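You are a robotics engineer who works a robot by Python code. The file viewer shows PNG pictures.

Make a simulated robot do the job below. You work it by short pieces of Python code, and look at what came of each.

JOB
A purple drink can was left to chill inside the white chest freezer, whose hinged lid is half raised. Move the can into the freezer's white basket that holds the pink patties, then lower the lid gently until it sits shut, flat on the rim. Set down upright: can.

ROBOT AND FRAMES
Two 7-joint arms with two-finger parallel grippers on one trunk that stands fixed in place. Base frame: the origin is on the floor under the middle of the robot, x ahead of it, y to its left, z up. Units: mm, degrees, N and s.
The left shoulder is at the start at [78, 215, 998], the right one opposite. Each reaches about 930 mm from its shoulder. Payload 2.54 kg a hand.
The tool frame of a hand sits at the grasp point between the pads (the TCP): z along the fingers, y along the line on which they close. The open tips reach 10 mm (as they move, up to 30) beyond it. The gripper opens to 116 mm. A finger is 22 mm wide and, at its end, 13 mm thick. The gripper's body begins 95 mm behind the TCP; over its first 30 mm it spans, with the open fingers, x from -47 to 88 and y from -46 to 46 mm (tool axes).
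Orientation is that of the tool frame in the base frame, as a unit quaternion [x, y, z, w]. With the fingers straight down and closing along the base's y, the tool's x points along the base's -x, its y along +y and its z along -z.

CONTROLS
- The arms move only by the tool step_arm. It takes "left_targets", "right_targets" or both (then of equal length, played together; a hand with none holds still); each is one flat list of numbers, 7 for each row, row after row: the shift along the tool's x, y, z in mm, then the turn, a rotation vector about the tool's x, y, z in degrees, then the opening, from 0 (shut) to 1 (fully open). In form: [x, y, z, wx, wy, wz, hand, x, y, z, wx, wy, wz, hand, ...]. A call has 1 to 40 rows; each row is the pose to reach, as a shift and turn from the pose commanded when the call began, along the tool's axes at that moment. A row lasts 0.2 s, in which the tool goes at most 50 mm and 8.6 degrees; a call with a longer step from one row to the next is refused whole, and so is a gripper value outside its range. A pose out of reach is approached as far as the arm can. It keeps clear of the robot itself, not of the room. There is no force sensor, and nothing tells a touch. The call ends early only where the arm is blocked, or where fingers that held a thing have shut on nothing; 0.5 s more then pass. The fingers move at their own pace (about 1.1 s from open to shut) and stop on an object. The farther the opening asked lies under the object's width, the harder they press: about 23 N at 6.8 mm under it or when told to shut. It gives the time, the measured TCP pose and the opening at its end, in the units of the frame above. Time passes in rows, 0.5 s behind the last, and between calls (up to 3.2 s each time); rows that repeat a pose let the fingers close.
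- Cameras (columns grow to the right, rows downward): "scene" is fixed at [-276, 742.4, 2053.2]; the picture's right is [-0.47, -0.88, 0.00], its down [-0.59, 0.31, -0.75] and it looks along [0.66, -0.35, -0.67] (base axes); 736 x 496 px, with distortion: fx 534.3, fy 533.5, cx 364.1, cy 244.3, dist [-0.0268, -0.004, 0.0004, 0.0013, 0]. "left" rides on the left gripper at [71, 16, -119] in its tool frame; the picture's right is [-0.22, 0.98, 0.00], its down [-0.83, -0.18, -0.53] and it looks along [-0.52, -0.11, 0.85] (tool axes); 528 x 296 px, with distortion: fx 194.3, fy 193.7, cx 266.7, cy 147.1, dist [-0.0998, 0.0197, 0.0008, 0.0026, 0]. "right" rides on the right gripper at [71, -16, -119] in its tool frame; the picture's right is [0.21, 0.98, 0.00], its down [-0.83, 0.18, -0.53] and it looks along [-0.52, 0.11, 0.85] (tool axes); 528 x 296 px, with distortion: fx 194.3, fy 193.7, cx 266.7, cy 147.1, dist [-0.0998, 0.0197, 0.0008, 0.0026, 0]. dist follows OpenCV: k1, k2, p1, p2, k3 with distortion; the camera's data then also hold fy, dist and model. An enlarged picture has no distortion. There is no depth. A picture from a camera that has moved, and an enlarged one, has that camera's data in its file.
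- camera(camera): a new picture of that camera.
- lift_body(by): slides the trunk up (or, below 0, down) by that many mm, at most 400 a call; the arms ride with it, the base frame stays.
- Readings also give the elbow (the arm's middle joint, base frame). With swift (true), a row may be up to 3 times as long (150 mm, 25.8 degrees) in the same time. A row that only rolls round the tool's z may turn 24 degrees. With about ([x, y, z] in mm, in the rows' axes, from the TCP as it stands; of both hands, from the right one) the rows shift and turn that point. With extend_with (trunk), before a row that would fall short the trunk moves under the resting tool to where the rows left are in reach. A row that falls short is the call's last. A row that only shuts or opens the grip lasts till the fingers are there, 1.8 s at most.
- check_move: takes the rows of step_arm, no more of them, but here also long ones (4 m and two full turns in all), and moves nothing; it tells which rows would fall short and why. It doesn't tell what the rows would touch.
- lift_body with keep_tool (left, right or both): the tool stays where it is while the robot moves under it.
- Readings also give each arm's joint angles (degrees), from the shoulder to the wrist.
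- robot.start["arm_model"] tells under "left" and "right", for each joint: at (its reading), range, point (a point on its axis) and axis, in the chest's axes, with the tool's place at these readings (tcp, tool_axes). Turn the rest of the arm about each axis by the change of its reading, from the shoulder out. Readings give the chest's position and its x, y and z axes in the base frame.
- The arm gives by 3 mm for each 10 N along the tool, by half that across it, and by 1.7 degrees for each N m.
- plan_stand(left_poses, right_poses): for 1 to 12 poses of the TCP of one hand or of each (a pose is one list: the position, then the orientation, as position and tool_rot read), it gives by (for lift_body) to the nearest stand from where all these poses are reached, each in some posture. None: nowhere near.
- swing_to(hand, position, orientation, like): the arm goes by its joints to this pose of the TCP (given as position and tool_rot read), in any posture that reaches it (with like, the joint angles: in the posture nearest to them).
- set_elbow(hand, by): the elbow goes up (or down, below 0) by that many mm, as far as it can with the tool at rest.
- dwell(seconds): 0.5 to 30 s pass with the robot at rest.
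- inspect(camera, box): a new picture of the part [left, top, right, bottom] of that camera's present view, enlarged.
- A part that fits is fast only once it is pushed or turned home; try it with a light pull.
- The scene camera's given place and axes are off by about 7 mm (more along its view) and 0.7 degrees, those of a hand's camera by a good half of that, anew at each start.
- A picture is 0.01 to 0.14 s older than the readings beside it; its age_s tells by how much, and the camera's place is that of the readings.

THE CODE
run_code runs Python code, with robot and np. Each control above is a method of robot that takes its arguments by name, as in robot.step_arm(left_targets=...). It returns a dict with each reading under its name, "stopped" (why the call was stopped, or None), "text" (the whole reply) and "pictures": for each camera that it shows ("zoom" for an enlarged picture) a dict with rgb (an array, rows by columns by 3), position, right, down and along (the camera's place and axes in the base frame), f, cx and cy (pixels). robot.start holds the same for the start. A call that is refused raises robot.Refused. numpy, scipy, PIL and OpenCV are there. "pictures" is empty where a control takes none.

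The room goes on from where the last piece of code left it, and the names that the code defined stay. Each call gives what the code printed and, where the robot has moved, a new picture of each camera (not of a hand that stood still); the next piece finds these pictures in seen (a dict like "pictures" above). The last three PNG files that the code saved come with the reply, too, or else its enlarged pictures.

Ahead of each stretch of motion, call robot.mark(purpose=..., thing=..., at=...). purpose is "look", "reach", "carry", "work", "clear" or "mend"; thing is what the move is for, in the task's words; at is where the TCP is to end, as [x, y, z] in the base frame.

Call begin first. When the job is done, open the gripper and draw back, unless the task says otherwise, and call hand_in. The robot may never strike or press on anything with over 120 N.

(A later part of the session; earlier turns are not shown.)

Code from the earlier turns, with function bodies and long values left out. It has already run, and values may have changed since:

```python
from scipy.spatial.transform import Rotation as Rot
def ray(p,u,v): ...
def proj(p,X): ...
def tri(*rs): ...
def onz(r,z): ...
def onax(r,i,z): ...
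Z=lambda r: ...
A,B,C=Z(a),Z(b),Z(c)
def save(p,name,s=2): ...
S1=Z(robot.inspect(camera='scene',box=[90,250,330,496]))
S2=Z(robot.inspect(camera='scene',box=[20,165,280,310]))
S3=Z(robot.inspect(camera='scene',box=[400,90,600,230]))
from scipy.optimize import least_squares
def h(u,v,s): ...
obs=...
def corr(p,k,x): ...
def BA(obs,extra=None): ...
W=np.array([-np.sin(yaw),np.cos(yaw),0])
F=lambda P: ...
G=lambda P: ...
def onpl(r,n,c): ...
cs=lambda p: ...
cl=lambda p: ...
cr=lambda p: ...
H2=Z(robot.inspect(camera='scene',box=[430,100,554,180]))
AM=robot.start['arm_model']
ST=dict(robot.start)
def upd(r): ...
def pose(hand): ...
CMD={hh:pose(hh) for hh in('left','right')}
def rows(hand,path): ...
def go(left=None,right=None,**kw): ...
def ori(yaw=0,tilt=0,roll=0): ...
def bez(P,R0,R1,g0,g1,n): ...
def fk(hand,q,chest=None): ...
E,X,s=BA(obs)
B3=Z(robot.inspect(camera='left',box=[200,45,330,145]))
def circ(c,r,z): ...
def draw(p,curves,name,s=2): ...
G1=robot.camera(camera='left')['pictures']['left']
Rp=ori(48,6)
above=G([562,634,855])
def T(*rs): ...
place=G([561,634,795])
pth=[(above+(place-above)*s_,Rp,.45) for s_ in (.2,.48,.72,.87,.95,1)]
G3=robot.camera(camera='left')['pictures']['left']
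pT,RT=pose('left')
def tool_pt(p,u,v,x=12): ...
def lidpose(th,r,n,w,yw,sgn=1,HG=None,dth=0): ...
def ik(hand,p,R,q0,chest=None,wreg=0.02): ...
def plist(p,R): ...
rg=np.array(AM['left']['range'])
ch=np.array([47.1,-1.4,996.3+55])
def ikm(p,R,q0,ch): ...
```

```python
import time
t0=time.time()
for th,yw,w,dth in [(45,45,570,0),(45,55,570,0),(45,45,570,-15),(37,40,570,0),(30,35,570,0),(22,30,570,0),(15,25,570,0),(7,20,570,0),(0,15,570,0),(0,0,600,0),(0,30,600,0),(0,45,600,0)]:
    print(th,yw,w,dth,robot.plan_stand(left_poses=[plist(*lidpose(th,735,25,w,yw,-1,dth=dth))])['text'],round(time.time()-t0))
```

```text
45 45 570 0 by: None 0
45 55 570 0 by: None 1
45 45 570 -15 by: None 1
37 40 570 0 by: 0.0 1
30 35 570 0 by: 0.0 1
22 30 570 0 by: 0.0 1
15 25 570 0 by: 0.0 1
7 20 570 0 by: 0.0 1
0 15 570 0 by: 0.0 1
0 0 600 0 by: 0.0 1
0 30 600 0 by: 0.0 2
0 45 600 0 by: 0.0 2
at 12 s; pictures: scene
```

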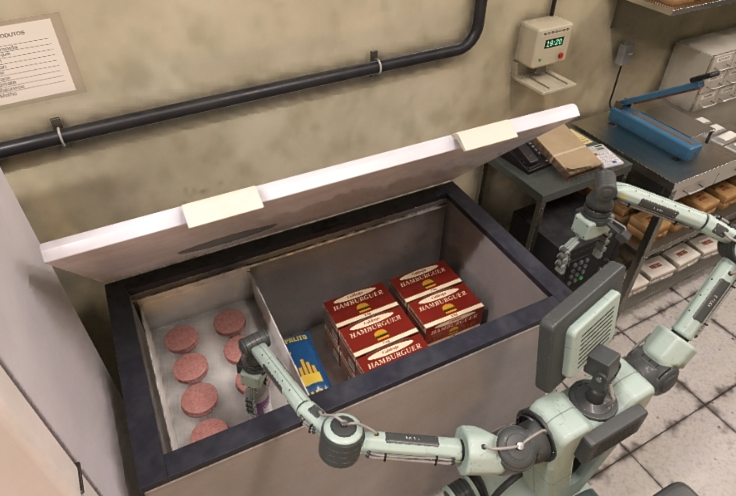

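```python
dz=np.array([0,0,55.])
def whole(y0,y1,w,y_fn=None):
    pg,Rh=lidpose(45,735,25,w,y0,-1);pre=pg-Rh.apply([0,0,70])
    st=G([561,634,855])
    a=bez([st,G([555,634,1120]),G([380,w-50,1300]),pre],Rp,Rh,.85,1,18)
    b=[(pg,Rh,1)]+[(*lidpose(th,735,25,w,y_fn(th) if y_fn else y1+(y0-y1)*th/45,-1),1) for th in np.linspace(45,0,21)[1:]]
    return a,b
for y0,y1,w in [(45,15,575),(45,30,575),(45,45,575),(45,0,575),(38,38,575),(38,20,575)]:
    a,b=whole(y0,y1,w)
    print(y0,y1,w,robot.check_move(left_targets=rows('left',[(p-dz,R,g) for p,R,g in a+b]))['text'])
    print('   ',robot.plan_stand(left_poses=[plist(p-dz,R) for p,R,g in b[::4]])['text'])
```

```text
45 15 575 every row is in reach
    by: None
45 30 575 left hand would fall short: row 38, 39 (row 38: joint 2, 4, 5 at its end (1 is at the shoulder); short by 20.0 mm and 2.0 degrees; another posture of the arm reaches the last pose; with extend_with the robot looks for a place from which the rows are in reach)
    by: None
45 45 575 left hand would fall short: row 34, 35, 36, 37, 38, 39 (row 34: joint 4 at its end (1 is at the shoulder); short by 16.0 mm and 1.0 degrees; another posture of the arm reaches the last pose; with extend_with the robot looks for a place from which the rows are in reach)
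    by: None
45 0 575 every row is in reach
    by: None
38 38 575 left hand would fall short: row 35, 36, 37, 38, 39 (row 35: joint 4 at its end (1 is at the shoulder); short by 26.0 mm and 2.0 degrees; another posture of the arm reaches the last pose; with extend_with the robot looks for a place from which the rows are in reach)
    by: None
38 20 575 left hand would fall short: row 39 (row 39: joint 2, 5 at its end (1 is at the shoulder); short by 24.0 mm and 2.0 degrees; another posture of the arm reaches the last pose; with extend_with the robot looks for a place from which the rows are in reach)
    by: None
at 12 s; pictures: scene
```

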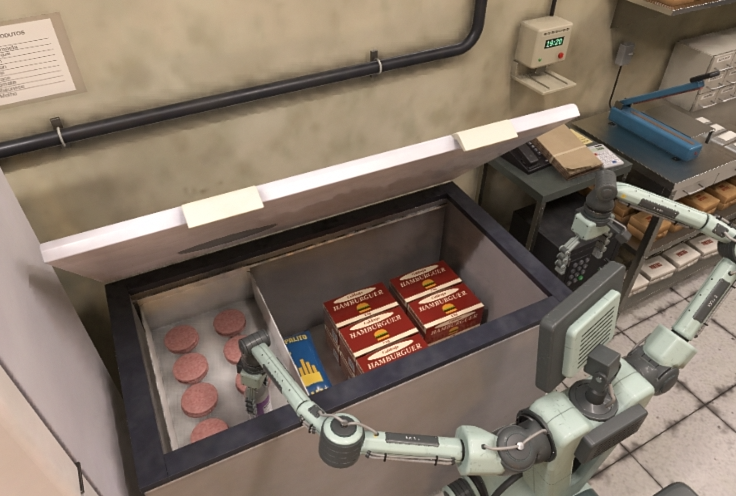

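```python
def lidc(P,th=45,HG=HG):
    f=F(P);t=np.radians(th);d=np.array([f[0]-HG[0],f[2]-HG[1]])
    return np.array([d@[-np.cos(t),np.sin(t)],d@[np.sin(t),np.cos(t)],f[1]])
print('lid corner',lidc(onpl(ray(cs(S3),651,90),W,-311)),lidc(onpl(ray(cs(S3),641,60),W,-311)),lidc(onpl(ray(cs(S3),628,49),W,-311)))
for w in (45,55,65,75):
    print(w,[lidc(onpl(ray(cs(H2),u,v),W,w))[:2] for u,v in [(123,222),(160,207),(208,319),(198,316),(158,248),(135,240)]])
def handpts(p,R,g):
    y=g*58+22
    L=[[0,y,15],[0,-y,15],[0,y+8,-55],[0,-y-8,-55],[100,16,-100],[100,16,-140],[-47,0,-100],[0,0,-280],[45,0,-235],[-45,0,-235],[0,45,-235],[0,-45,-235]]
    return p+R.apply(L)
def boxd(x,lo,hi): return np.linalg.norm(np.maximum(0,np.maximum(np.array(lo)-x,x-np.array(hi))))
pg,Rh=lidpose(45,735,25,575,45,-1);pre=pg-Rh.apply([0,0,80])
st=G([561,634,855])
path3=bez([st,G([558,634,1080]),G([420,530,1280]),G([460,480,1490]),pre],Rp,Rh,.85,.85,22)
pv=st
for p,R,g in path3:
    P=handpts(p,R,g)
    print(F(p),'lid',round(min(boxd(lidc(x)[:2],[0,0],[745,55]) for x in P)),'rim',round(min(boxd(F(x)[[0,2]],[390,0],[450,895]) for x in P)),round(np.linalg.norm(p-pv)));pv=p
print(robot.check_move(left_targets=rows('left',[(p-dz,R,g) for p,R,g in path3+[(pg,Rh,1)]]))['text'])
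```

```text
lid corner [ 714.8    1.9 -311. ] [ 714.9   24.8 -311. ] [ 706.5   36.5 -311. ]
45 [array([675.9,  42.4]), array([705.7,  38.9]), array([713.2, -10.5]), array([706.9,  -7.4]), array([694.8,  25.2]), array([680.2,  33.3])]
55 [array([692.3,  39.4]), array([721.7,  35.9]), array([729. , -12.8]), array([722.9,  -9.7]), array([710.9,  22.4]), array([696.6,  30.3])]
65 [array([708.7,  36.3]), array([737.6,  32.9]), array([744.9, -15.1]), array([738.8, -12. ]), array([727. ,  19.6]), array([712.9,  27.4])]
75 [array([725.1,  33.3]), array([753.6,  29.9]), array([760.7, -17.3]), array([754.8, -14.4]), array([743.1,  16.8]), array([729.2,  24.5])]
[560.7 633.9 867.2] lid 217 rim 52 12
[559.7 633.3 884.8] lid 211 rim 55 18
[557.8 632.  907.2] lid 203 rim 52 22
[554.4 629.5 933.7] lid 192 rim 52 27
[549.5 625.7 963.6] lid 180 rim 64 31
[543.  620.4 996.4] lid 169 rim 86 34
[ 535.1  613.5 1031.4] lid 157 rim 114 37
[ 526.1  605.3 1068.1] lid 146 rim 146 39
[ 516.5  595.7 1106.1] lid 134 rim 181 40
[ 506.7  585.2 1145. ] lid 126 rim 217 41
[ 497.4  574.  1184.3] lid 128 rim 253 42
[ 489.   562.4 1223.7] lid 111 rim 290 42
[ 482.1  550.9 1262.9] lid 88 rim 326 41
[ 477.3  539.7 1301.3] lid 65 rim 362 40
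[ 475.2  529.3 1338.6] lid 49 rim 397 39
[ 476.2  520.2 1373.9] lid 31 rim 430 37
[ 480.9  513.  1406.6] lid 22 rim 460 34
[ 489.9  508.2 1435.4] lid 39 rim 487 31
[ 503.6  506.8 1458.4] lid 48 rim 508 27
[ 520.5  509.1 1472.7] lid 52 rim 522 22
[ 536.6  513.9 1477.6] lid 54 rim 527 18
[ 548.   518.4 1477.4] lid 47 rim 527 12
every row is in reach
at 12 s; pictures: scene
```

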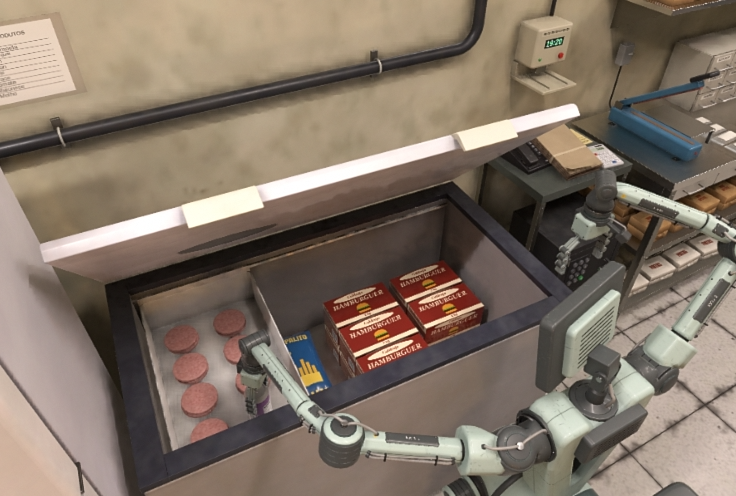

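```python
rel=place+[1,0.4,4.5]
robot.mark(purpose='clear',thing='purple drink can',at=(rel+dz).tolist())
r=go(left=[(rel,Rp,.45),(rel,Rp,.85)])
r=upd(robot.lift_body(by=53));print(r['text'])
CMD['left']=pose('left');CMD['right']=pose('right')
```

```text
left err [ 0.1 -0.3 -0.5] [ 0.3 -0.2 -0.4]
time: 12.7
left_position: [586.0, 612.1, 799.0]
left_tool_rot: [-0.403, 0.913, 0.023, 0.051]
left_finger_gap: 98.5
left_joint angles: [111.6, 64.4, -119.6, 58.6, -80.9, 81.5, -140.6]
left_elbow: [236.3, 521.9, 1051.2]
right_position: [356.8, -215.2, 1124.4]
right_tool_rot: [0.0, 1.0, 0.001, 0.0]
right_finger_gap: 115.9
right_joint angles: [-6.2, 137.3, 48.0, 104.1, -33.1, 103.7, -134.2]
right_elbow: [119.2, -443.5, 1264.1]
left joints allow a turn about the tool's z of: [30.0, -310.0]
trunk travel left (down, up): [-234.0, 55.0]
chest position: [48.4, 0.7, 998.4]
chest axes: [[1.0, 0.0, 0.0], [0.0, 1.0, 0.0], [0.0, 0.0, 1.0]]
time: 13.9
left_position: [587.3, 612.2, 852.5]
left_tool_rot: [-0.403, 0.914, 0.022, 0.05]
left_finger_gap: 98.5
left_joint angles: [112.5, 64.1, -121.1, 58.4, -80.2, 81.3, -140.8]
left_elbow: [237.2, 522.3, 1105.2]
right_position: [355.4, -215.6, 1178.1]
right_tool_rot: [0.0, 1.0, 0.001, 0.0]
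right_finger_gap: 115.9
right_joint angles: [-6.2, 137.4, 48.1, 103.8, -33.1, 103.9, -134.3]
right_elbow: [120.0, -442.6, 1317.2]
trunk travel left (down, up): [-287.0, 2.0]
chest position: [48.8, -0.7, 1050.5]
chest axes: [[1.0, 0.0, -0.0002], [0.0, 1.0, -0.0001], [0.0002, 0.0001, 1.0]]
at 14 s; pictures: scene, right, left
```

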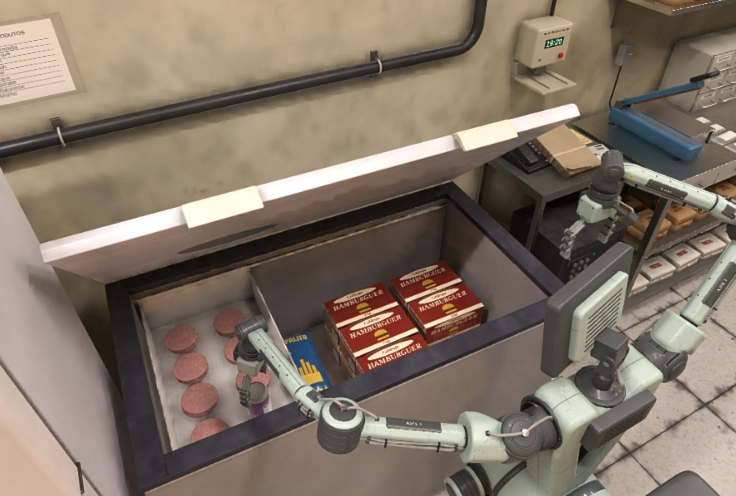

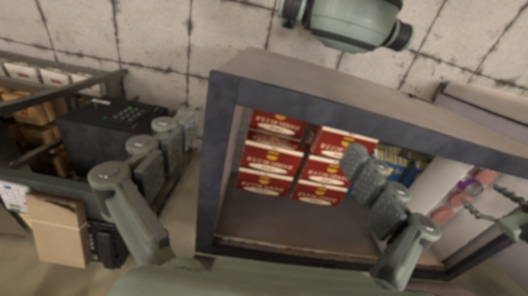

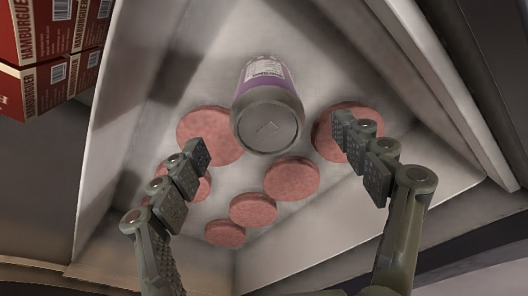

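```python
pg,Rh=lidpose(45,745,10,580,45,-1);pre=pg-Rh.apply([0,0,80])
st,Rs=CMD['left']
path3=bez([st,G([558,634,1080]),G([400,530,1280]),G([420,490,1470]),pre],Rs,Rh,.85,.85,22)
cl1=[round(min(boxd(lidc(x)[:2],[0,-15],[747,40]) for x in handpts(p,R,g))) for p,R,g in path3]
cl2=[round(min(boxd(F(x)[[0,2]],[390,0],[450,895]) for x in handpts(p,R,g))) for p,R,g in path3]
print(cl1,cl2)
arc=[(*lidpose(th,745,10,580,10+35*th/45,-1),1) for th in np.linspace(45,0,16)]
ck=robot.check_move(left_targets=rows('left',path3+arc))['text'];print(ck)
ck=robot.check_move(left_targets=rows('left',path3+arc[:10]))['text'];print(ck)
assert min(cl1)>35 and min(cl2)>35 and 'every row' in ck
robot.mark(purpose='reach',thing='freezer lid (its left handle)',at=pg.tolist())
r=go(left=path3)
K1=robot.camera(camera='left')['pictures']['left'];save(K1,'a.png',3)
S5=Z(robot.inspect(camera='scene',box=[160,140,380,290]));save(S5,'b.png')
```

```text
[203, 197, 189, 178, 167, 157, 146, 136, 127, 121, 128, 109, 89, 68, 60, 37, 36, 52, 58, 58, 59, 55] [52, 57, 54, 52, 62, 84, 112, 144, 179, 214, 251, 287, 323, 359, 394, 427, 458, 485, 505, 516, 521, 522]
left hand would fall short: row 38 (row 38: joint 2, 7 at its end (1 is at the shoulder); short by 18.0 mm and 2.0 degrees; another posture of the arm reaches the last pose; with extend_with the robot looks for a place from which the rows are in reach)
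every row is in reach
left err [1.3 2.4 1.4] [-0.1  0.2  0.2]
time: 18.8
left_position: [551.3, 505.1, 1475.3]
left_tool_rot: [0.699, -0.513, 0.008, -0.499]
left_finger_gap: 98.5
left_joint angles: [152.8, 30.9, -106.1, 41.5, -118.8, 100.8, -89.2]
left_elbow: [226.4, 378.0, 1323.2]
right_position: [355.7, -215.2, 1178.3]
right_tool_rot: [0.0, 1.0, 0.001, 0.0]
right_finger_gap: 115.9
right_joint angles: [-6.2, 137.4, 48.1, 103.9, -33.1, 103.9, -134.3]
right_elbow: [120.0, -442.6, 1317.2]
left joints allow a turn about the tool's z of: [80.0, -270.0]
trunk travel left (down, up): [-287.0, 2.0]
chest position: [48.5, -0.7, 1050.6]
chest axes: [[1.0, 0.0, 0.0001], [0.0, 1.0, -0.0001], [-0.0001, 0.0001, 1.0]]
at 19 s; pictures: scene, left, a.png, b.png
```

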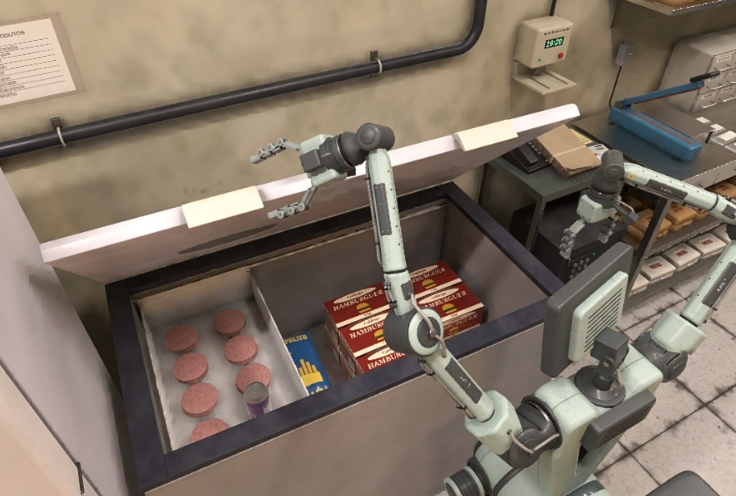

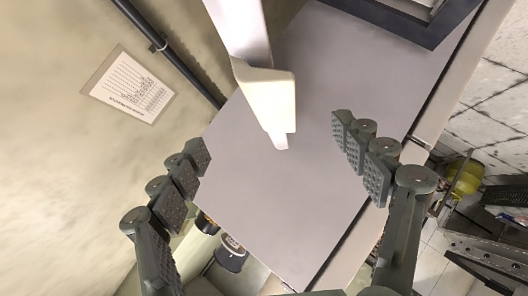

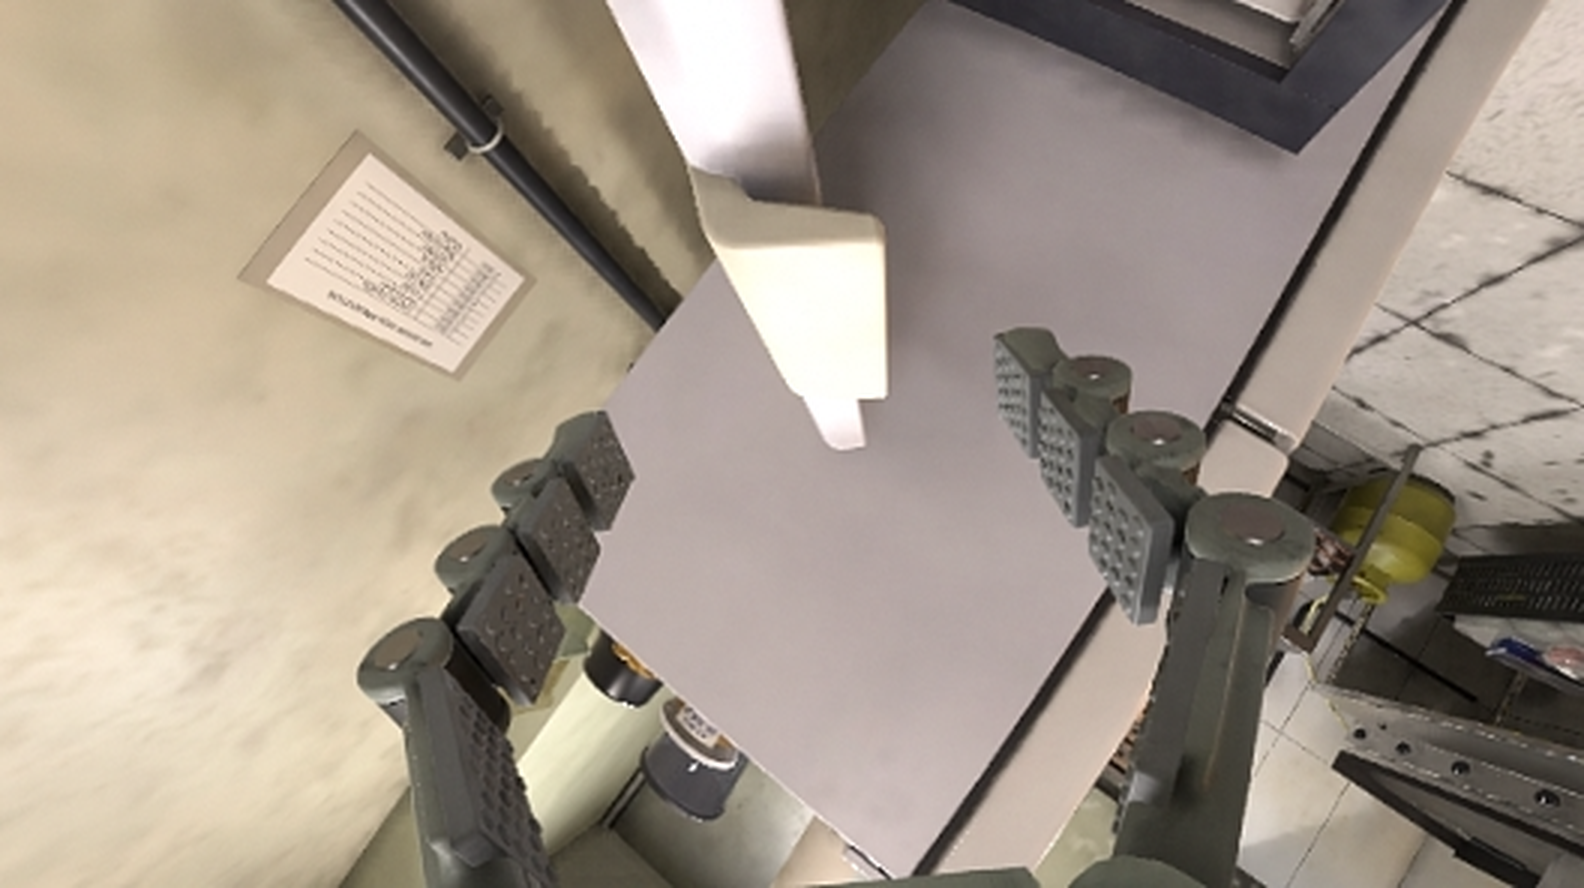

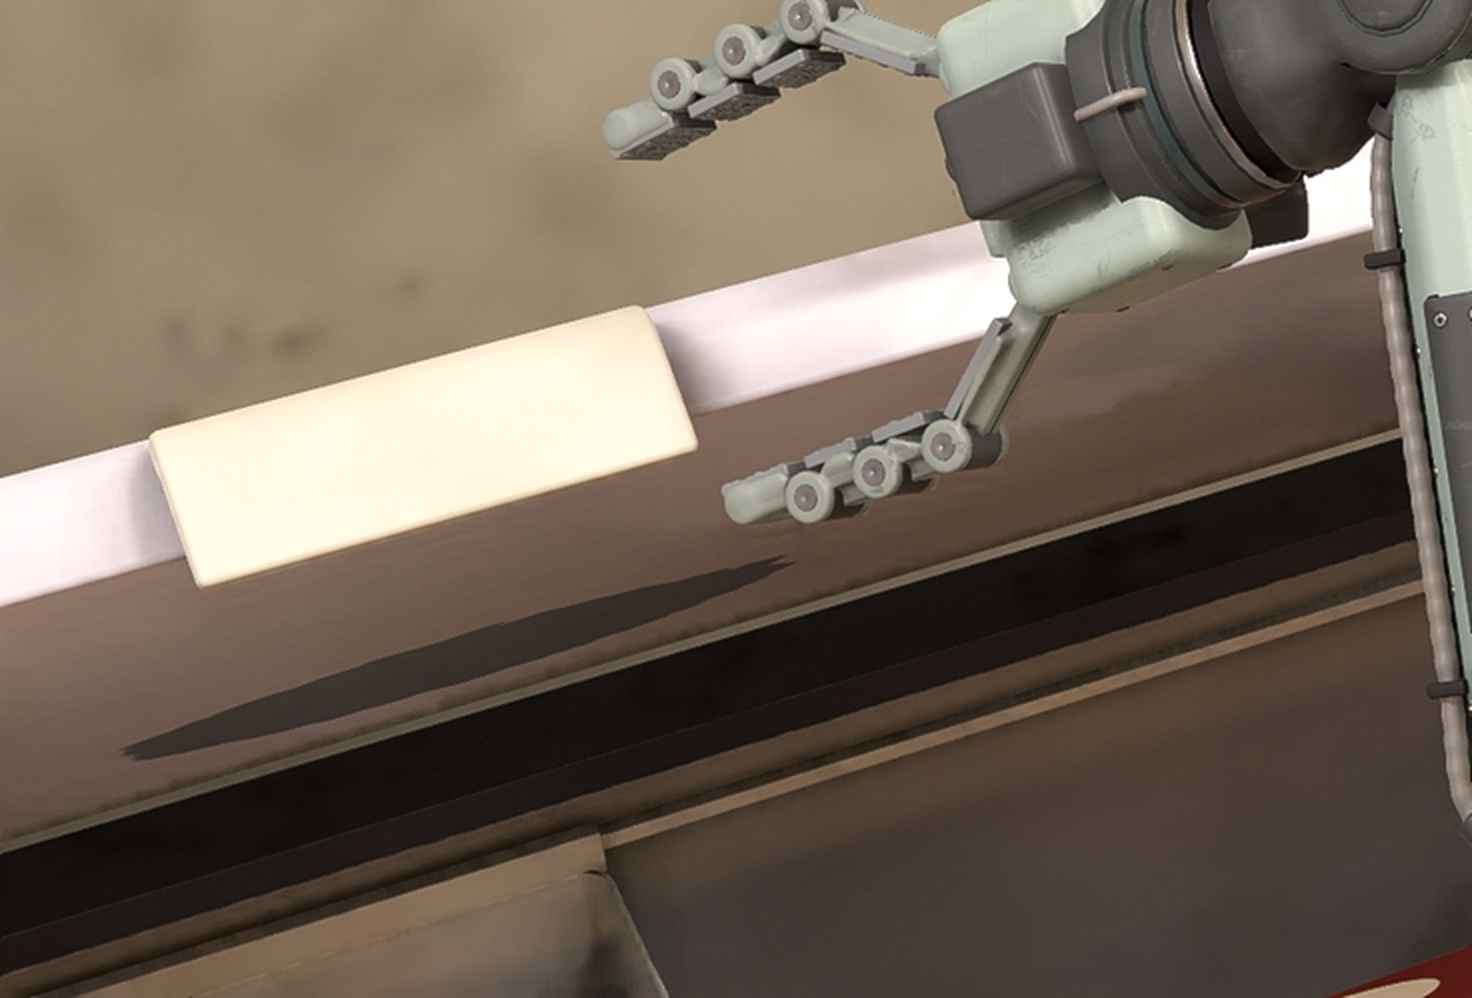

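```python
K2=Z(robot.inspect(camera='left',box=[190,30,340,160]));save(K2,'a.png',2)
K3=Z(robot.inspect(camera='left',box=[380,0,500,70]));save(K3,'b.png',2)
K4=Z(robot.inspect(camera='left',box=[215,40,310,95]));save(K4,'c.png',2)
```

```text
at 19 s; pictures: a.png, b.png, c.png
```

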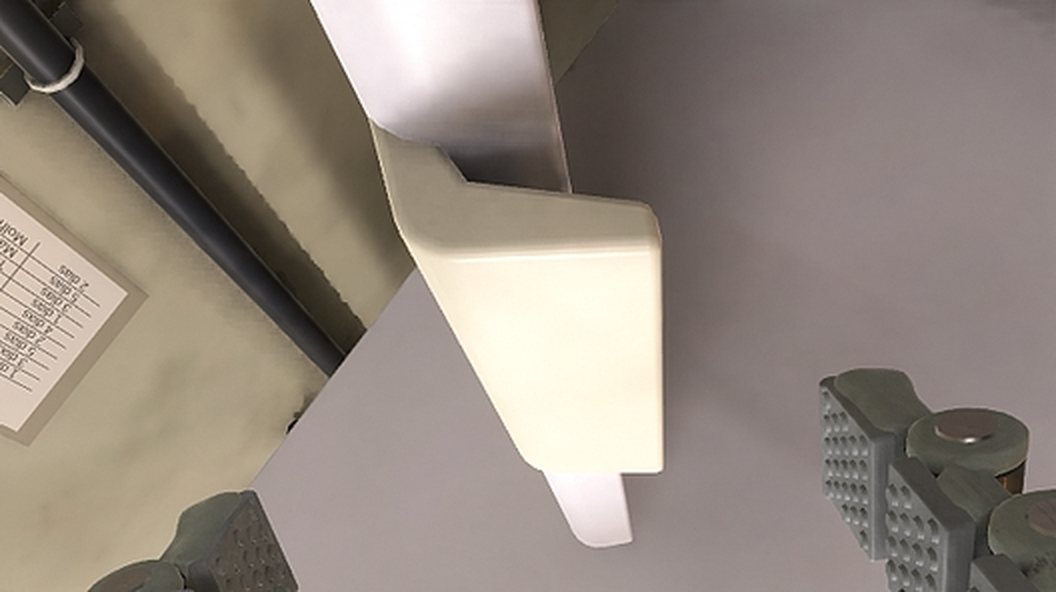

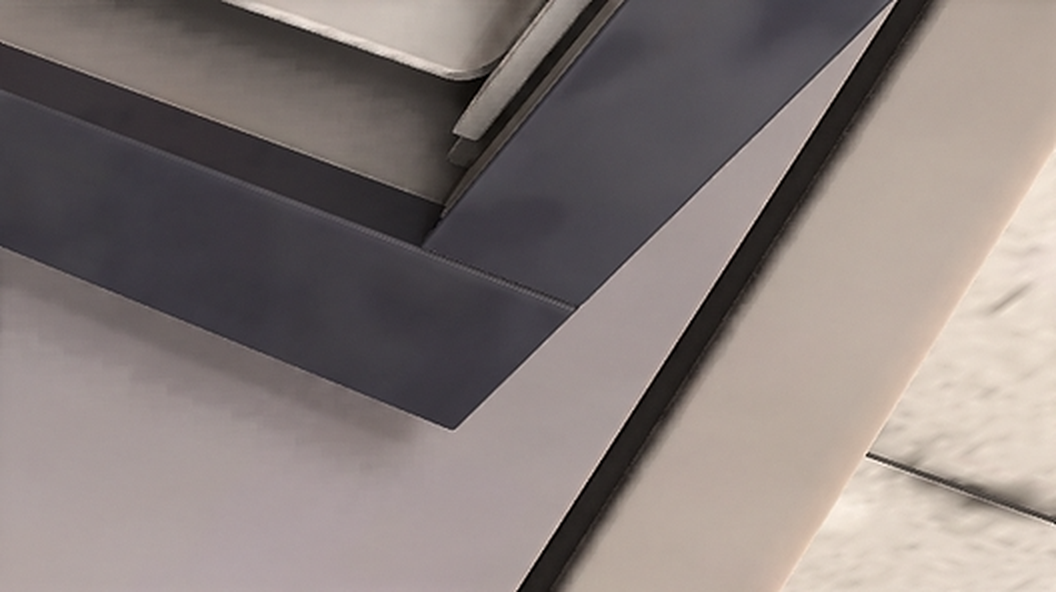

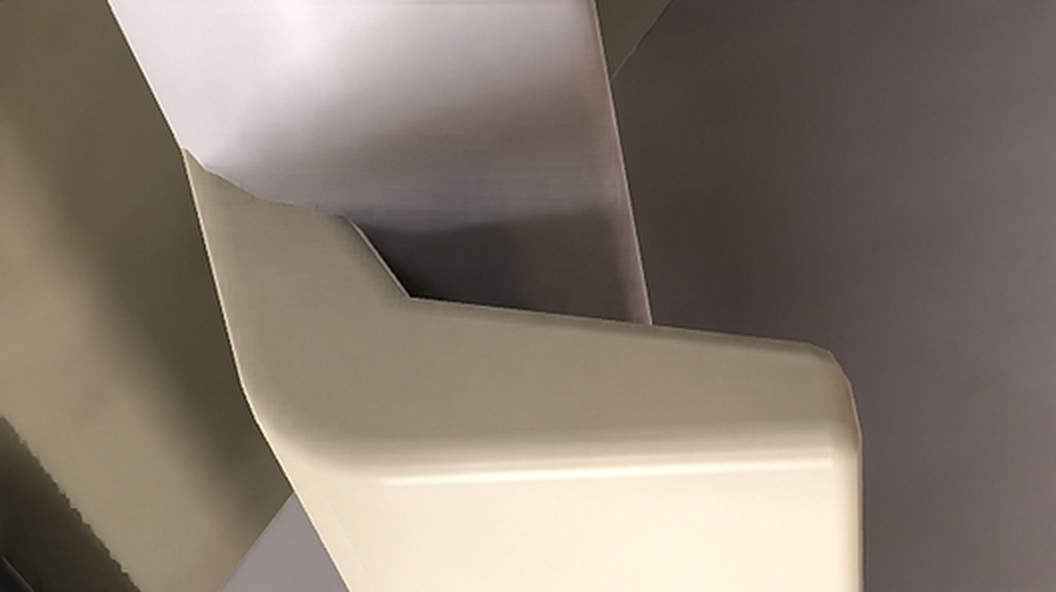

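```python
for k in('b1','b2','b3'): obs.pop(k,None)
obs['rFLo']=[('s',S1,225,482),('l',K3,*h(453,430,2))]
obs['rFLi']=[('s',S1,276,411),('l',K3,*h(421,246,2))]
obs['hRb']=[('s',S5,*h(696,447,2)),('l',K2,*h(660,244,2))]
obs['hLb']=[('s',S5,*h(202,587,2)),('l',K2,*h(661,472,2))]
obs['lidL']=[('s',S2,72,320),('l',K2,*h(632,542,2))]
obs['bc']=[('l',G1,*h(649,226,3)),('l',B3,*h(335,104,2)),('l',B,*h(423,227,2)),('r',C,222,94)]
pK,RK=pose('left')
JS=[(671,84),(734,49),(800,15),(807,497),(874,471),(944,446)]
JK=[(521,478),(466,553),(396,648),(1092,373),(1156,431),(1250,521)]
def BA2(obs):
    names=list(obs)
    X0=np.array([tri(*[ray(corr(p,k,E),u,v) for k,p,u,v in obs[n]])[0] for n in names])
    sig=np.array([5,5,8,.5,.5,.5]+[2.5,2.5,4,.3,.3,.3]*2)
    def res(x):
        r=list(x[:18]/sig); X=dict(zip(names,x[23:].reshape(-1,3)));jx,jy,z1,z2,z3=x[18:23]
        for n in names:
            for k,p,u,v in obs[n]:
                r+=list((proj(corr(p,k,x),X[n])[0]-[u,v])/(0.7 if 'dist' in p else 1.5))
        for i in range(6):
            y=jy*(-1 if i<3 else 1);z=(z1,z2,z3)[i%3]
            r+=list((proj(corr(S5,'s',x),pK+RK.apply([-jx,y,z]))[0]-h(*JS[i],2))/1.5)
            r+=list((proj(corr(K1,'l',x),pK+RK.apply([jx,y,z]))[0]-h(*JK[i],3))/1.)
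        zs=[X[n][2] for n in names if n[0]=='r'];r+=list((np.array(zs)-np.mean(zs))/1.)
        r+=[X['hRb'][2]-X['hLb'][2]]
        r+=list((X['rFLo']+X['rBRo']-X['rFRo']-X['rBLo'])[:2]/2)+list((X['rFLi']+X['rBRi']-X['rFRi']-X['rBLi'])[:2]/2)
        return np.array(r)
    s=least_squares(res,np.r_[E,12,61,-14,-37,-60,X0.ravel()],loss='soft_l1')
    return s.x[:18],dict(zip(names,s.x[23:].reshape(-1,3))),s
E,X,s=BA2(obs)
print(E.reshape(3,6).round(2).tolist(),s.cost,s.x[18:23])
for n in X: print(n,F(X[n]),lidc(X[n]) if n[0] in 'hl' else '',tri(*[ray(corr(p,k,E),u,v) for k,p,u,v in obs[n]])[1])
wh=F(X['hRb'])[1]
for u,v in [(184,148),(257,199),(350,217),(411,297),(815,343),(850,385),(860,440),(330,455),(243,392)]:
    print((u,v),lidc(onpl(ray(cl(K4),*h(u,v,2)),W,wh-.7)))
wr=F(X['rBRo'])[1];wl=F(X['rBLo'])[1]
print('lid right side',[F(onpl(ray(cs(S3),u,v),W,wr)) for u,v in [(651,90),(320,260),(197,320)]])
```

```text
[[4.52, -6.06, 6.14, 0.69, -0.33, 0.03], [0.15, -4.18, 2.14, 0.15, 0.07, -0.13], [-1.24, -0.85, 1.12, 0.48, -0.29, -0.13]] 18.055313593115535 [ 14.2  62.  -12.1 -36.  -59.4]
cantop [717.9  94.9 763.7]  [2.4, 1.5, 0.9, 1.0]
c1 [934.  298.1 647.7]  [0.7, 0.9, 0.3]
c2 [ 677.  -210.3  641.8]  [0.0, 0.9, 0.9]
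c3 [ 813.5 -208.7  643. ]  [0.4, 0.4]
rBRo [1088.2 -313.5  890.1]  [0.8, 0.8]
rBRi [1030.8 -251.3  890.1]  [0.0, 0.0]
rBLo [1083.6  950.5  890.3]  [0.6, 0.6]
rBLi [1026.2  886.7  890. ]  [0.4, 0.4]
baBR [1014.2  519.7  826.9]  [0.9, 0.9]
p2 [672.9 782.8 729.9]  [0.9, 0.9]
p3 [791.9 783.2 729.9]  [1.6, 1.6]
rFRo [ 391.1 -315.1  890. ]  [0.5, 0.5]
rFRi [ 449.1 -253.5  889.6]  [0.1, 0.3, 0.3]
rFLo [386.  948.1 890. ]  [0.2, 0.2]
rFLi [444.7 884.2 890.1]  [0.1, 0.1]
hRb [ 550.4  539.  1414.2] [745.1 -17.9 539. ] [0.6, 0.6]
hLb [ 549.5  686.5 1414.7] [746.2 -18.3 686.5] [0.4, 0.4]
lidL [ 581.1  944.2 1403.9] [716.2  -3.5 944.2] [0.4, 0.4]
bc [679.6  57.3 643.2]  [1.6, 0.5, 1.7, 0.7]
(184, 148) [702.5  34.3 538.3]
(257, 199) [709.5  28.4 538.3]
(350, 217) [713.5  20.4 538.3]
(411, 297) [722.8  16.1 538.3]
(815, 343) [735.8 -16.6 538.3]
(850, 385) [740.3 -18.7 538.3]
(860, 440) [745.4 -18.5 538.3]
(330, 455) [736.   25.1 538.3]
(243, 392) [728.1  31.9 538.3]
lid right side [array([ 585.6, -313.5, 1404. ]), array([ 909.1, -313.5, 1075.6]), array([1089.8, -313.5,  896.6])]
at 19 s; pictures: none, as the robot has not moved
```

```python
HG=np.array([1089.,894.]);TH0=45.2
def lidc(P,th=None):
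    th=TH0 if th is None else th
    f=F(P);t=np.radians(th);d=np.array([f[0]-HG[0],f[2]-HG[1]])
    return np.array([d@[-np.cos(t),np.sin(t)],d@[np.sin(t),np.cos(t)],f[1]])
for u,v in [(184,148),(350,217),(815,343),(860,440),(243,392)]:
    print((u,v),lidc(onpl(ray(cl(K4),*h(u,v,2)),W,wh-.7)))
RG,NG=738,9.5
for w in (575,595,612):
  for y0 in (42,):
    for y1 in (35,28,22,16,10,0):
        arc=[(*lidpose(th,RG,NG,w,y1+(y0-y1)*max(th,0)/TH0,-1),1) for th in np.linspace(TH0,-1,30)]
        print(w,y0,y1,robot.check_move(left_targets=rows('left',arc))['text'][:170])
```

```text
(184, 148) [706.2  36.8 538.3]
(350, 217) [717.2  22.8 538.3]
(815, 343) [739.3 -14.2 538.3]
(860, 440) [748.8 -16.2 538.3]
(243, 392) [731.8  34.3 538.3]
575 42 35 left hand would fall short: row 22, 23, 24, 25, 26, 27, 28, 29, 30 (row 22: joint 4 at its end (1 is at the shoulder); short by 6.0 mm and 0.0 degrees; another posture of
575 42 28 left hand would fall short: row 27, 28, 29, 30 (row 27: joint 2, 4, 5 at its end (1 is at the shoulder); short by 12.0 mm and 1.0 degrees; another posture of the arm reac
575 42 22 left hand would fall short: row 28, 29, 30 (row 28: joint 2, 5 at its end (1 is at the shoulder); short by 21.0 mm and 2.0 degrees; another posture of the arm reaches the
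575 42 16 left hand would fall short: row 29, 30 (row 29: joint 2, 5 at its end (1 is at the shoulder); short by 21.0 mm and 2.0 degrees; another posture of the arm reaches the las
575 42 10 every row is in reach
575 42 0 left hand would fall short: row 30 (row 30: joint 2, 7 at its end (1 is at the shoulder); short by 21.0 mm and 2.0 degrees; another posture of the arm reaches the last po
595 42 35 left hand would fall short: row 27, 28, 29, 30 (row 27: joint 2, 5 at its end (1 is at the shoulder); short by 20.0 mm and 2.0 degrees; another posture of the arm reaches
595 42 28 left hand would fall short: row 28, 29, 30 (row 28: joint 2, 5 at its end (1 is at the shoulder); short by 22.0 mm and 2.0 degrees; another posture of the arm reaches the
595 42 22 left hand would fall short: row 28, 29, 30 (row 28: joint 2, 5 at its end (1 is at the shoulder); short by 8.0 mm and 1.0 degrees; another posture of the arm reaches the 
595 42 16 every row is in reach
595 42 10 left hand would fall short: row 30 (row 30: joint 2, 7 at its end (1 is at the shoulder); short by 21.0 mm and 2.0 degrees; another posture of the arm reaches the last po
595 42 0 left hand would fall short: row 30 (row 30: joint 2, 7 at its end (1 is at the shoulder); short by 11.0 mm and 1.0 degrees; another posture of the arm reaches the last po
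612 42 35 left hand would fall short: row 27, 28, 29, 30 (row 27: joint 2, 5 at its end (1 is at the shoulder); short by 12.0 mm and 1.0 degrees; another posture of the arm reaches
612 42 28 left hand would fall short: row 28, 29, 30 (row 28: joint 2, 5 at its end (1 is at the shoulder); short by 15.0 mm and 1.0 degrees; another posture of the arm reaches the
612 42 22 left hand would fall short: row 29, 30 (row 29: joint 2, 5 at its end (1 is at the shoulder); short by 15.0 mm and 1.0 degrees; another posture of the arm reaches the las
612 42 16 every row is in reach
612 42 10 left hand would fall short: row 30 (row 30: joint 2, 7 at its end (1 is at the shoulder); short by 12.0 mm and 1.0 degrees; another posture of the arm reaches the last po
612 42 0 every row is in reach
at 19 s; pictures: scene
```

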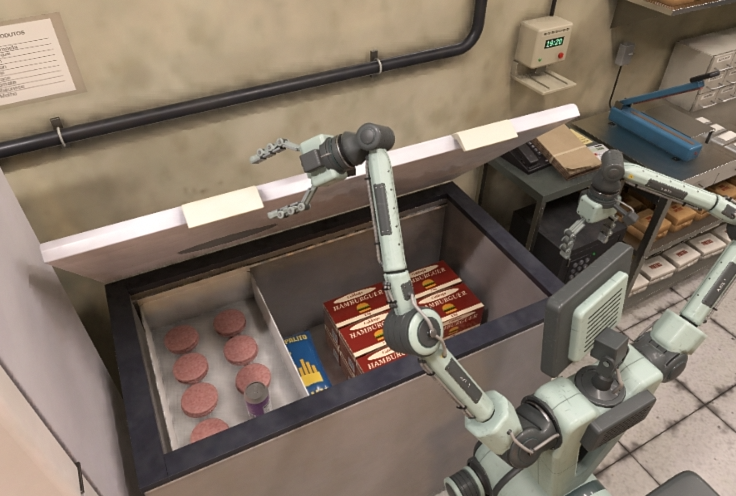

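```python
def sim(w,y0,y1,D,thm=22):
    yf=lambda th:y1+(y0-y1)*max(th,0)/TH0
    a=[(*lidpose(th,RG,NG,w,yf(th),-1),1) for th in np.linspace(TH0,thm,12)]
    p,R,_=a[-1]
    a+=[(p+[0,0,D*k/3],R,1) for k in(1,2,3)]
    for th in np.linspace(thm,-1,19)[1:]:
        p,R=lidpose(th,RG,NG,w,yf(th),-1);a.append((p+[0,0,D],R,1))
    p,R,_=a[-1]
    a+=[(p+G([-20*k,15*k,0]),R,1) for k in (1,2,3,4)]
    return robot.check_move(left_targets=rows('left',a))['text'][:150]
for w,y0,y1 in [(612,42,42),(612,36,36),(612,32,32),(600,30,30),(612,40,25),(612,40,15),(595,40,20)]:
    for D in (53,100,150):
        print(w,y0,y1,D,sim(w,y0,y1,D))
```

```text
612 42 42 53 left hand would fall short: row 30, 31, 32, 33, 34, 35, 36, 37 (row 30: joint 2, 4, 5 at its end (1 is at the shoulder); short by 9.0 mm and 1.0 degre
612 42 42 100 left hand would fall short: row 32, 33, 34, 35, 36, 37 (row 32: joint 2, 4, 5 at its end (1 is at the shoulder); short by 8.0 mm and 1.0 degrees; anot
612 42 42 150 left hand would fall short: row 37 (row 37: joint 2, 5 at its end (1 is at the shoulder); short by 24.0 mm and 0.0 degrees; another posture of the arm
612 36 36 53 left hand would fall short: row 31, 32, 33, 34, 35, 36, 37 (row 31: joint 2, 5 at its end (1 is at the shoulder); short by 6.0 mm and 1.0 degrees; ano
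612 36 36 100 left hand would fall short: row 33, 34, 35, 36, 37 (row 33: joint 2, 5 at its end (1 is at the shoulder); short by 6.0 mm and 1.0 degrees; another pos
612 36 36 150 left hand would fall short: row 36, 37 (row 36: joint 2, 5 at its end (1 is at the shoulder); short by 12.0 mm and 0.0 degrees; another posture of the
612 32 32 53 left hand would fall short: row 32, 33, 34, 35, 36, 37 (row 32: joint 2, 5 at its end (1 is at the shoulder); short by 13.0 mm and 1.0 degrees; anothe
612 32 32 100 left hand would fall short: row 34, 35, 36, 37 (row 34: joint 2, 5 at its end (1 is at the shoulder); short by 9.0 mm and 0.0 degrees; another posture
612 32 32 150 left hand would fall short: row 36, 37 (row 36: joint 2, 5 at its end (1 is at the shoulder); short by 17.0 mm and 0.0 degrees; another posture of the
600 30 30 53 left hand would fall short: row 32, 33, 34, 35, 36, 37 (row 32: joint 2, 5 at its end (1 is at the shoulder); short by 14.0 mm and 1.0 degrees; anothe
600 30 30 100 left hand would fall short: row 34, 35, 36, 37 (row 34: joint 2, 5 at its end (1 is at the shoulder); short by 17.0 mm and 0.0 degrees; another postur
600 30 30 150 left hand would fall short: row 36, 37 (row 36: joint 2, 5 at its end (1 is at the shoulder); short by 26.0 mm and 0.0 degrees; another posture of the
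612 40 25 53 left hand would fall short: row 33, 34, 35, 36, 37 (row 33: joint 2, 5 at its end (1 is at the shoulder); short by 12.0 mm and 1.0 degrees; another po
612 40 25 100 left hand would fall short: row 35, 36, 37 (row 35: joint 2, 5 at its end (1 is at the shoulder); short by 20.0 mm and 0.0 degrees; another posture of
612 40 25 150 left hand would fall short: row 35, 36, 37 (row 35: joint 2 at its end (1 is at the shoulder); short by 5.0 mm and 0.0 degrees; another posture of the
612 40 15 53 left hand would fall short: row 34, 35, 36, 37 (row 34: joint 2, 7 at its end (1 is at the shoulder); short by 6.0 mm and 0.0 degrees; another posture
612 40 15 100 left hand would fall short: row 35, 36, 37 (row 35: joint 2, 7 at its end (1 is at the shoulder); short by 5.0 mm and 0.0 degrees; another posture of 
612 40 15 150 left hand would fall short: row 36, 37 (row 36: joint 2 at its end (1 is at the shoulder); short by 21.0 mm and 0.0 degrees; another posture of the ar
595 40 20 53 left hand would fall short: row 33, 34, 35, 36, 37 (row 33: joint 2, 5 at its end (1 is at the shoulder); short by 8.0 mm and 1.0 degrees; another pos
595 40 20 100 left hand would fall short: row 35, 36, 37 (row 35: joint 2, 5 at its end (1 is at the shoulder); short by 24.0 mm and 0.0 degrees; another posture of
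595 40 20 150 left hand would fall short: row 35, 36, 37 (row 35: joint 2 at its end (1 is at the shoulder); short by 13.0 mm and 0.0 degrees; another posture of th
at 19 s; pictures: scene
```

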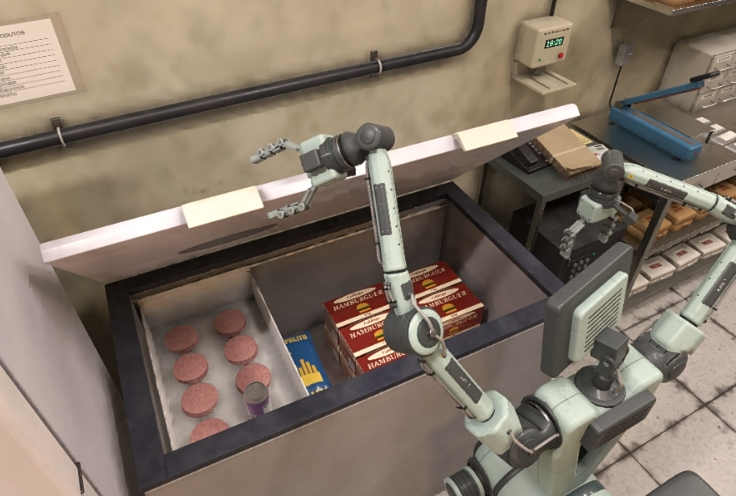

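```python
import re
def sim2(w,y0,y1,D=0,thm=22):
    yf=lambda th:y1+(y0-y1)*max(th,0)/TH0
    ths=list(np.linspace(TH0,thm,12))
    a=[(*lidpose(th,RG,NG,w,yf(th),-1),1) for th in ths]
    p,R,_=a[-1]
    a+=[(p+[0,0,D],R,1)];ths.append(thm)
    for th in np.linspace(thm,-5,28)[1:]:
        p,R=lidpose(th,RG,NG,w,yf(th),-1);a.append((p+[0,0,D],R,1));ths.append(th)
    t=robot.check_move(left_targets=rows('left',a))['text']
    m=re.search(r'\(row (\d+): ([^(;]*)',t)
    return 'ok' if 'every' in t else (round(float(ths[int(m.group(1))-1]),1),m.group(2)[:14])
for D in (0,53):
  for w in (612,630,645,660):
    print(D,w,[(y1,sim2(w,44,y1,D)) for y1 in (25,20,15,10,5,0,-8)])
```

```text
0 612 [(25, (2.0, 'joint 2, 5 at ')), (20, (0.0, 'joint 2, 5 at ')), (15, 'ok'), (10, (-1.0, 'joint 2, 7 at ')), (5, (-1.0, 'joint 2, 7 at ')), (0, (-2.0, 'joint 2, 7 at ')), (-8, (-3.0, 'joint 2, 7 at '))]
0 630 [(25, (1.0, 'joint 2, 5 at ')), (20, 'ok'), (15, (-1.0, 'joint 2, 7 at ')), (10, (-1.0, 'joint 2, 7 at ')), (5, (-2.0, 'joint 2, 7 at ')), (0, (-2.0, 'joint 2, 7 at ')), (-8, (-3.0, 'joint 2, 7 at '))]
0 645 [(25, (0.0, 'joint 2, 5 at ')), (20, 'ok'), (15, (-2.0, 'joint 2, 7 at ')), (10, (-2.0, 'joint 2, 7 at ')), (5, (-2.0, 'joint 2, 7 at ')), (0, (-3.0, 'joint 2, 7 at ')), (-8, (-4.0, 'joint 2, 7 at '))]
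0 660 [(25, (-2.0, 'joint 2, 5 at ')), (20, 'ok'), (15, (-2.0, 'joint 2, 7 at ')), (10, (-2.0, 'joint 2, 7 at ')), (5, (-3.0, 'joint 2, 7 at ')), (0, (-3.0, 'joint 2, 7 at ')), (-8, (-5.0, 'joint 2, 7 at '))]
53 612 [(25, (-1.0, 'joint 2, 5 at ')), (20, (-2.0, 'joint 2, 5 at ')), (15, (-3.0, 'joint 2, 7 at ')), (10, (-3.0, 'joint 2, 7 at ')), (5, (-3.0, 'joint 2, 7 at ')), (0, (-4.0, 'joint 2, 7 at ')), (-8, (-5.0, 'joint 2, 7 at '))]
53 630 [(25, (-2.0, 'joint 2, 5 at ')), (20, 'ok'), (15, (-4.0, 'joint 2, 7 at ')), (10, (-4.0, 'joint 2, 7 at ')), (5, (-4.0, 'joint 2, 7 at ')), (0, (-5.0, 'joint 2, 7 at ')), (-8, 'ok')]
53 645 [(25, (-3.0, 'joint 2, 5 at ')), (20, 'ok'), (15, (-4.0, 'joint 2, 7 at ')), (10, (-4.0, 'joint 2, 7 at ')), (5, (-5.0, 'joint 2, 7 at ')), (0, (-5.0, 'joint 2, 7 at ')), (-8, 'ok')]
53 660 [(25, (-4.0, 'joint 2, 5 at ')), (20, 'ok'), (15, (-5.0, 'joint 2, 7 at ')), (10, (-5.0, 'joint 2, 7 at ')), (5, (-5.0, 'joint 2, 7 at ')), (0, 'ok'), (-8, 'ok')]
at 19 s; pictures: scene
```

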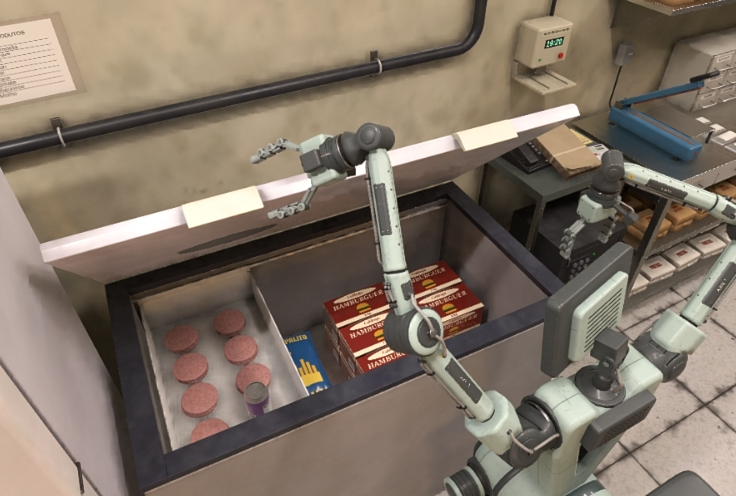

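```python
WG,Y0,Y1=638,45,0
print(sim2(WG,Y0,Y1))
pg,Rh=lidpose(TH0,RG,NG,WG,Y0,-1)
p0,R0=CMD['left']
pg=pg-np.array([1.3,0,1.0])   # the small standing offset between command and reading
path4=bez([p0,pg-Rh.apply([0,0,55]),pg],R0,Rh,.85,.75,7)
robot.mark(purpose='reach',thing='freezer lid (its left handle)',at=pg.tolist())
r=go(left=path4+[(pg,Rh,0.3)])
print(lidc(pose('left')[0]))
K5=robot.camera(camera='left')['pictures']['left'];save(K5,'a.png',3)
S6=Z(robot.inspect(camera='scene',box=[160,150,320,258]));save(S6,'b.png')
```

```text
(-3.0, 'joint 2, 7 at ')
left err [1.4 1.5 1.4] [ 0.1 -0.2  0.2]
time: 21.6
left_position: [599.9, 616.9, 1424.8]
left_tool_rot: [0.698, -0.512, 0.008, -0.5]
left_finger_gap: 52.3
left_joint angles: [145.5, 34.9, -106.7, 29.7, -119.7, 86.4, -97.1]
left_elbow: [252.7, 399.3, 1291.9]
right_position: [355.9, -215.2, 1178.1]
right_tool_rot: [0.0, 1.0, 0.001, 0.0]
right_finger_gap: 115.9
right_joint angles: [-6.2, 137.4, 48.1, 103.9, -33.1, 103.9, -134.3]
right_elbow: [120.0, -442.6, 1317.2]
left joints allow a turn about the tool's z of: [70.0, -270.0]
trunk travel left (down, up): [-287.0, 2.0]
chest position: [48.7, -0.7, 1050.6]
chest axes: [[1.0, 0.0, -0.0001], [0.0, 1.0, -0.0002], [0.0001, 0.0002, 1.0]]
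[738.3   9.9 639.5]
at 22 s; pictures: scene, left, a.png, b.png
```

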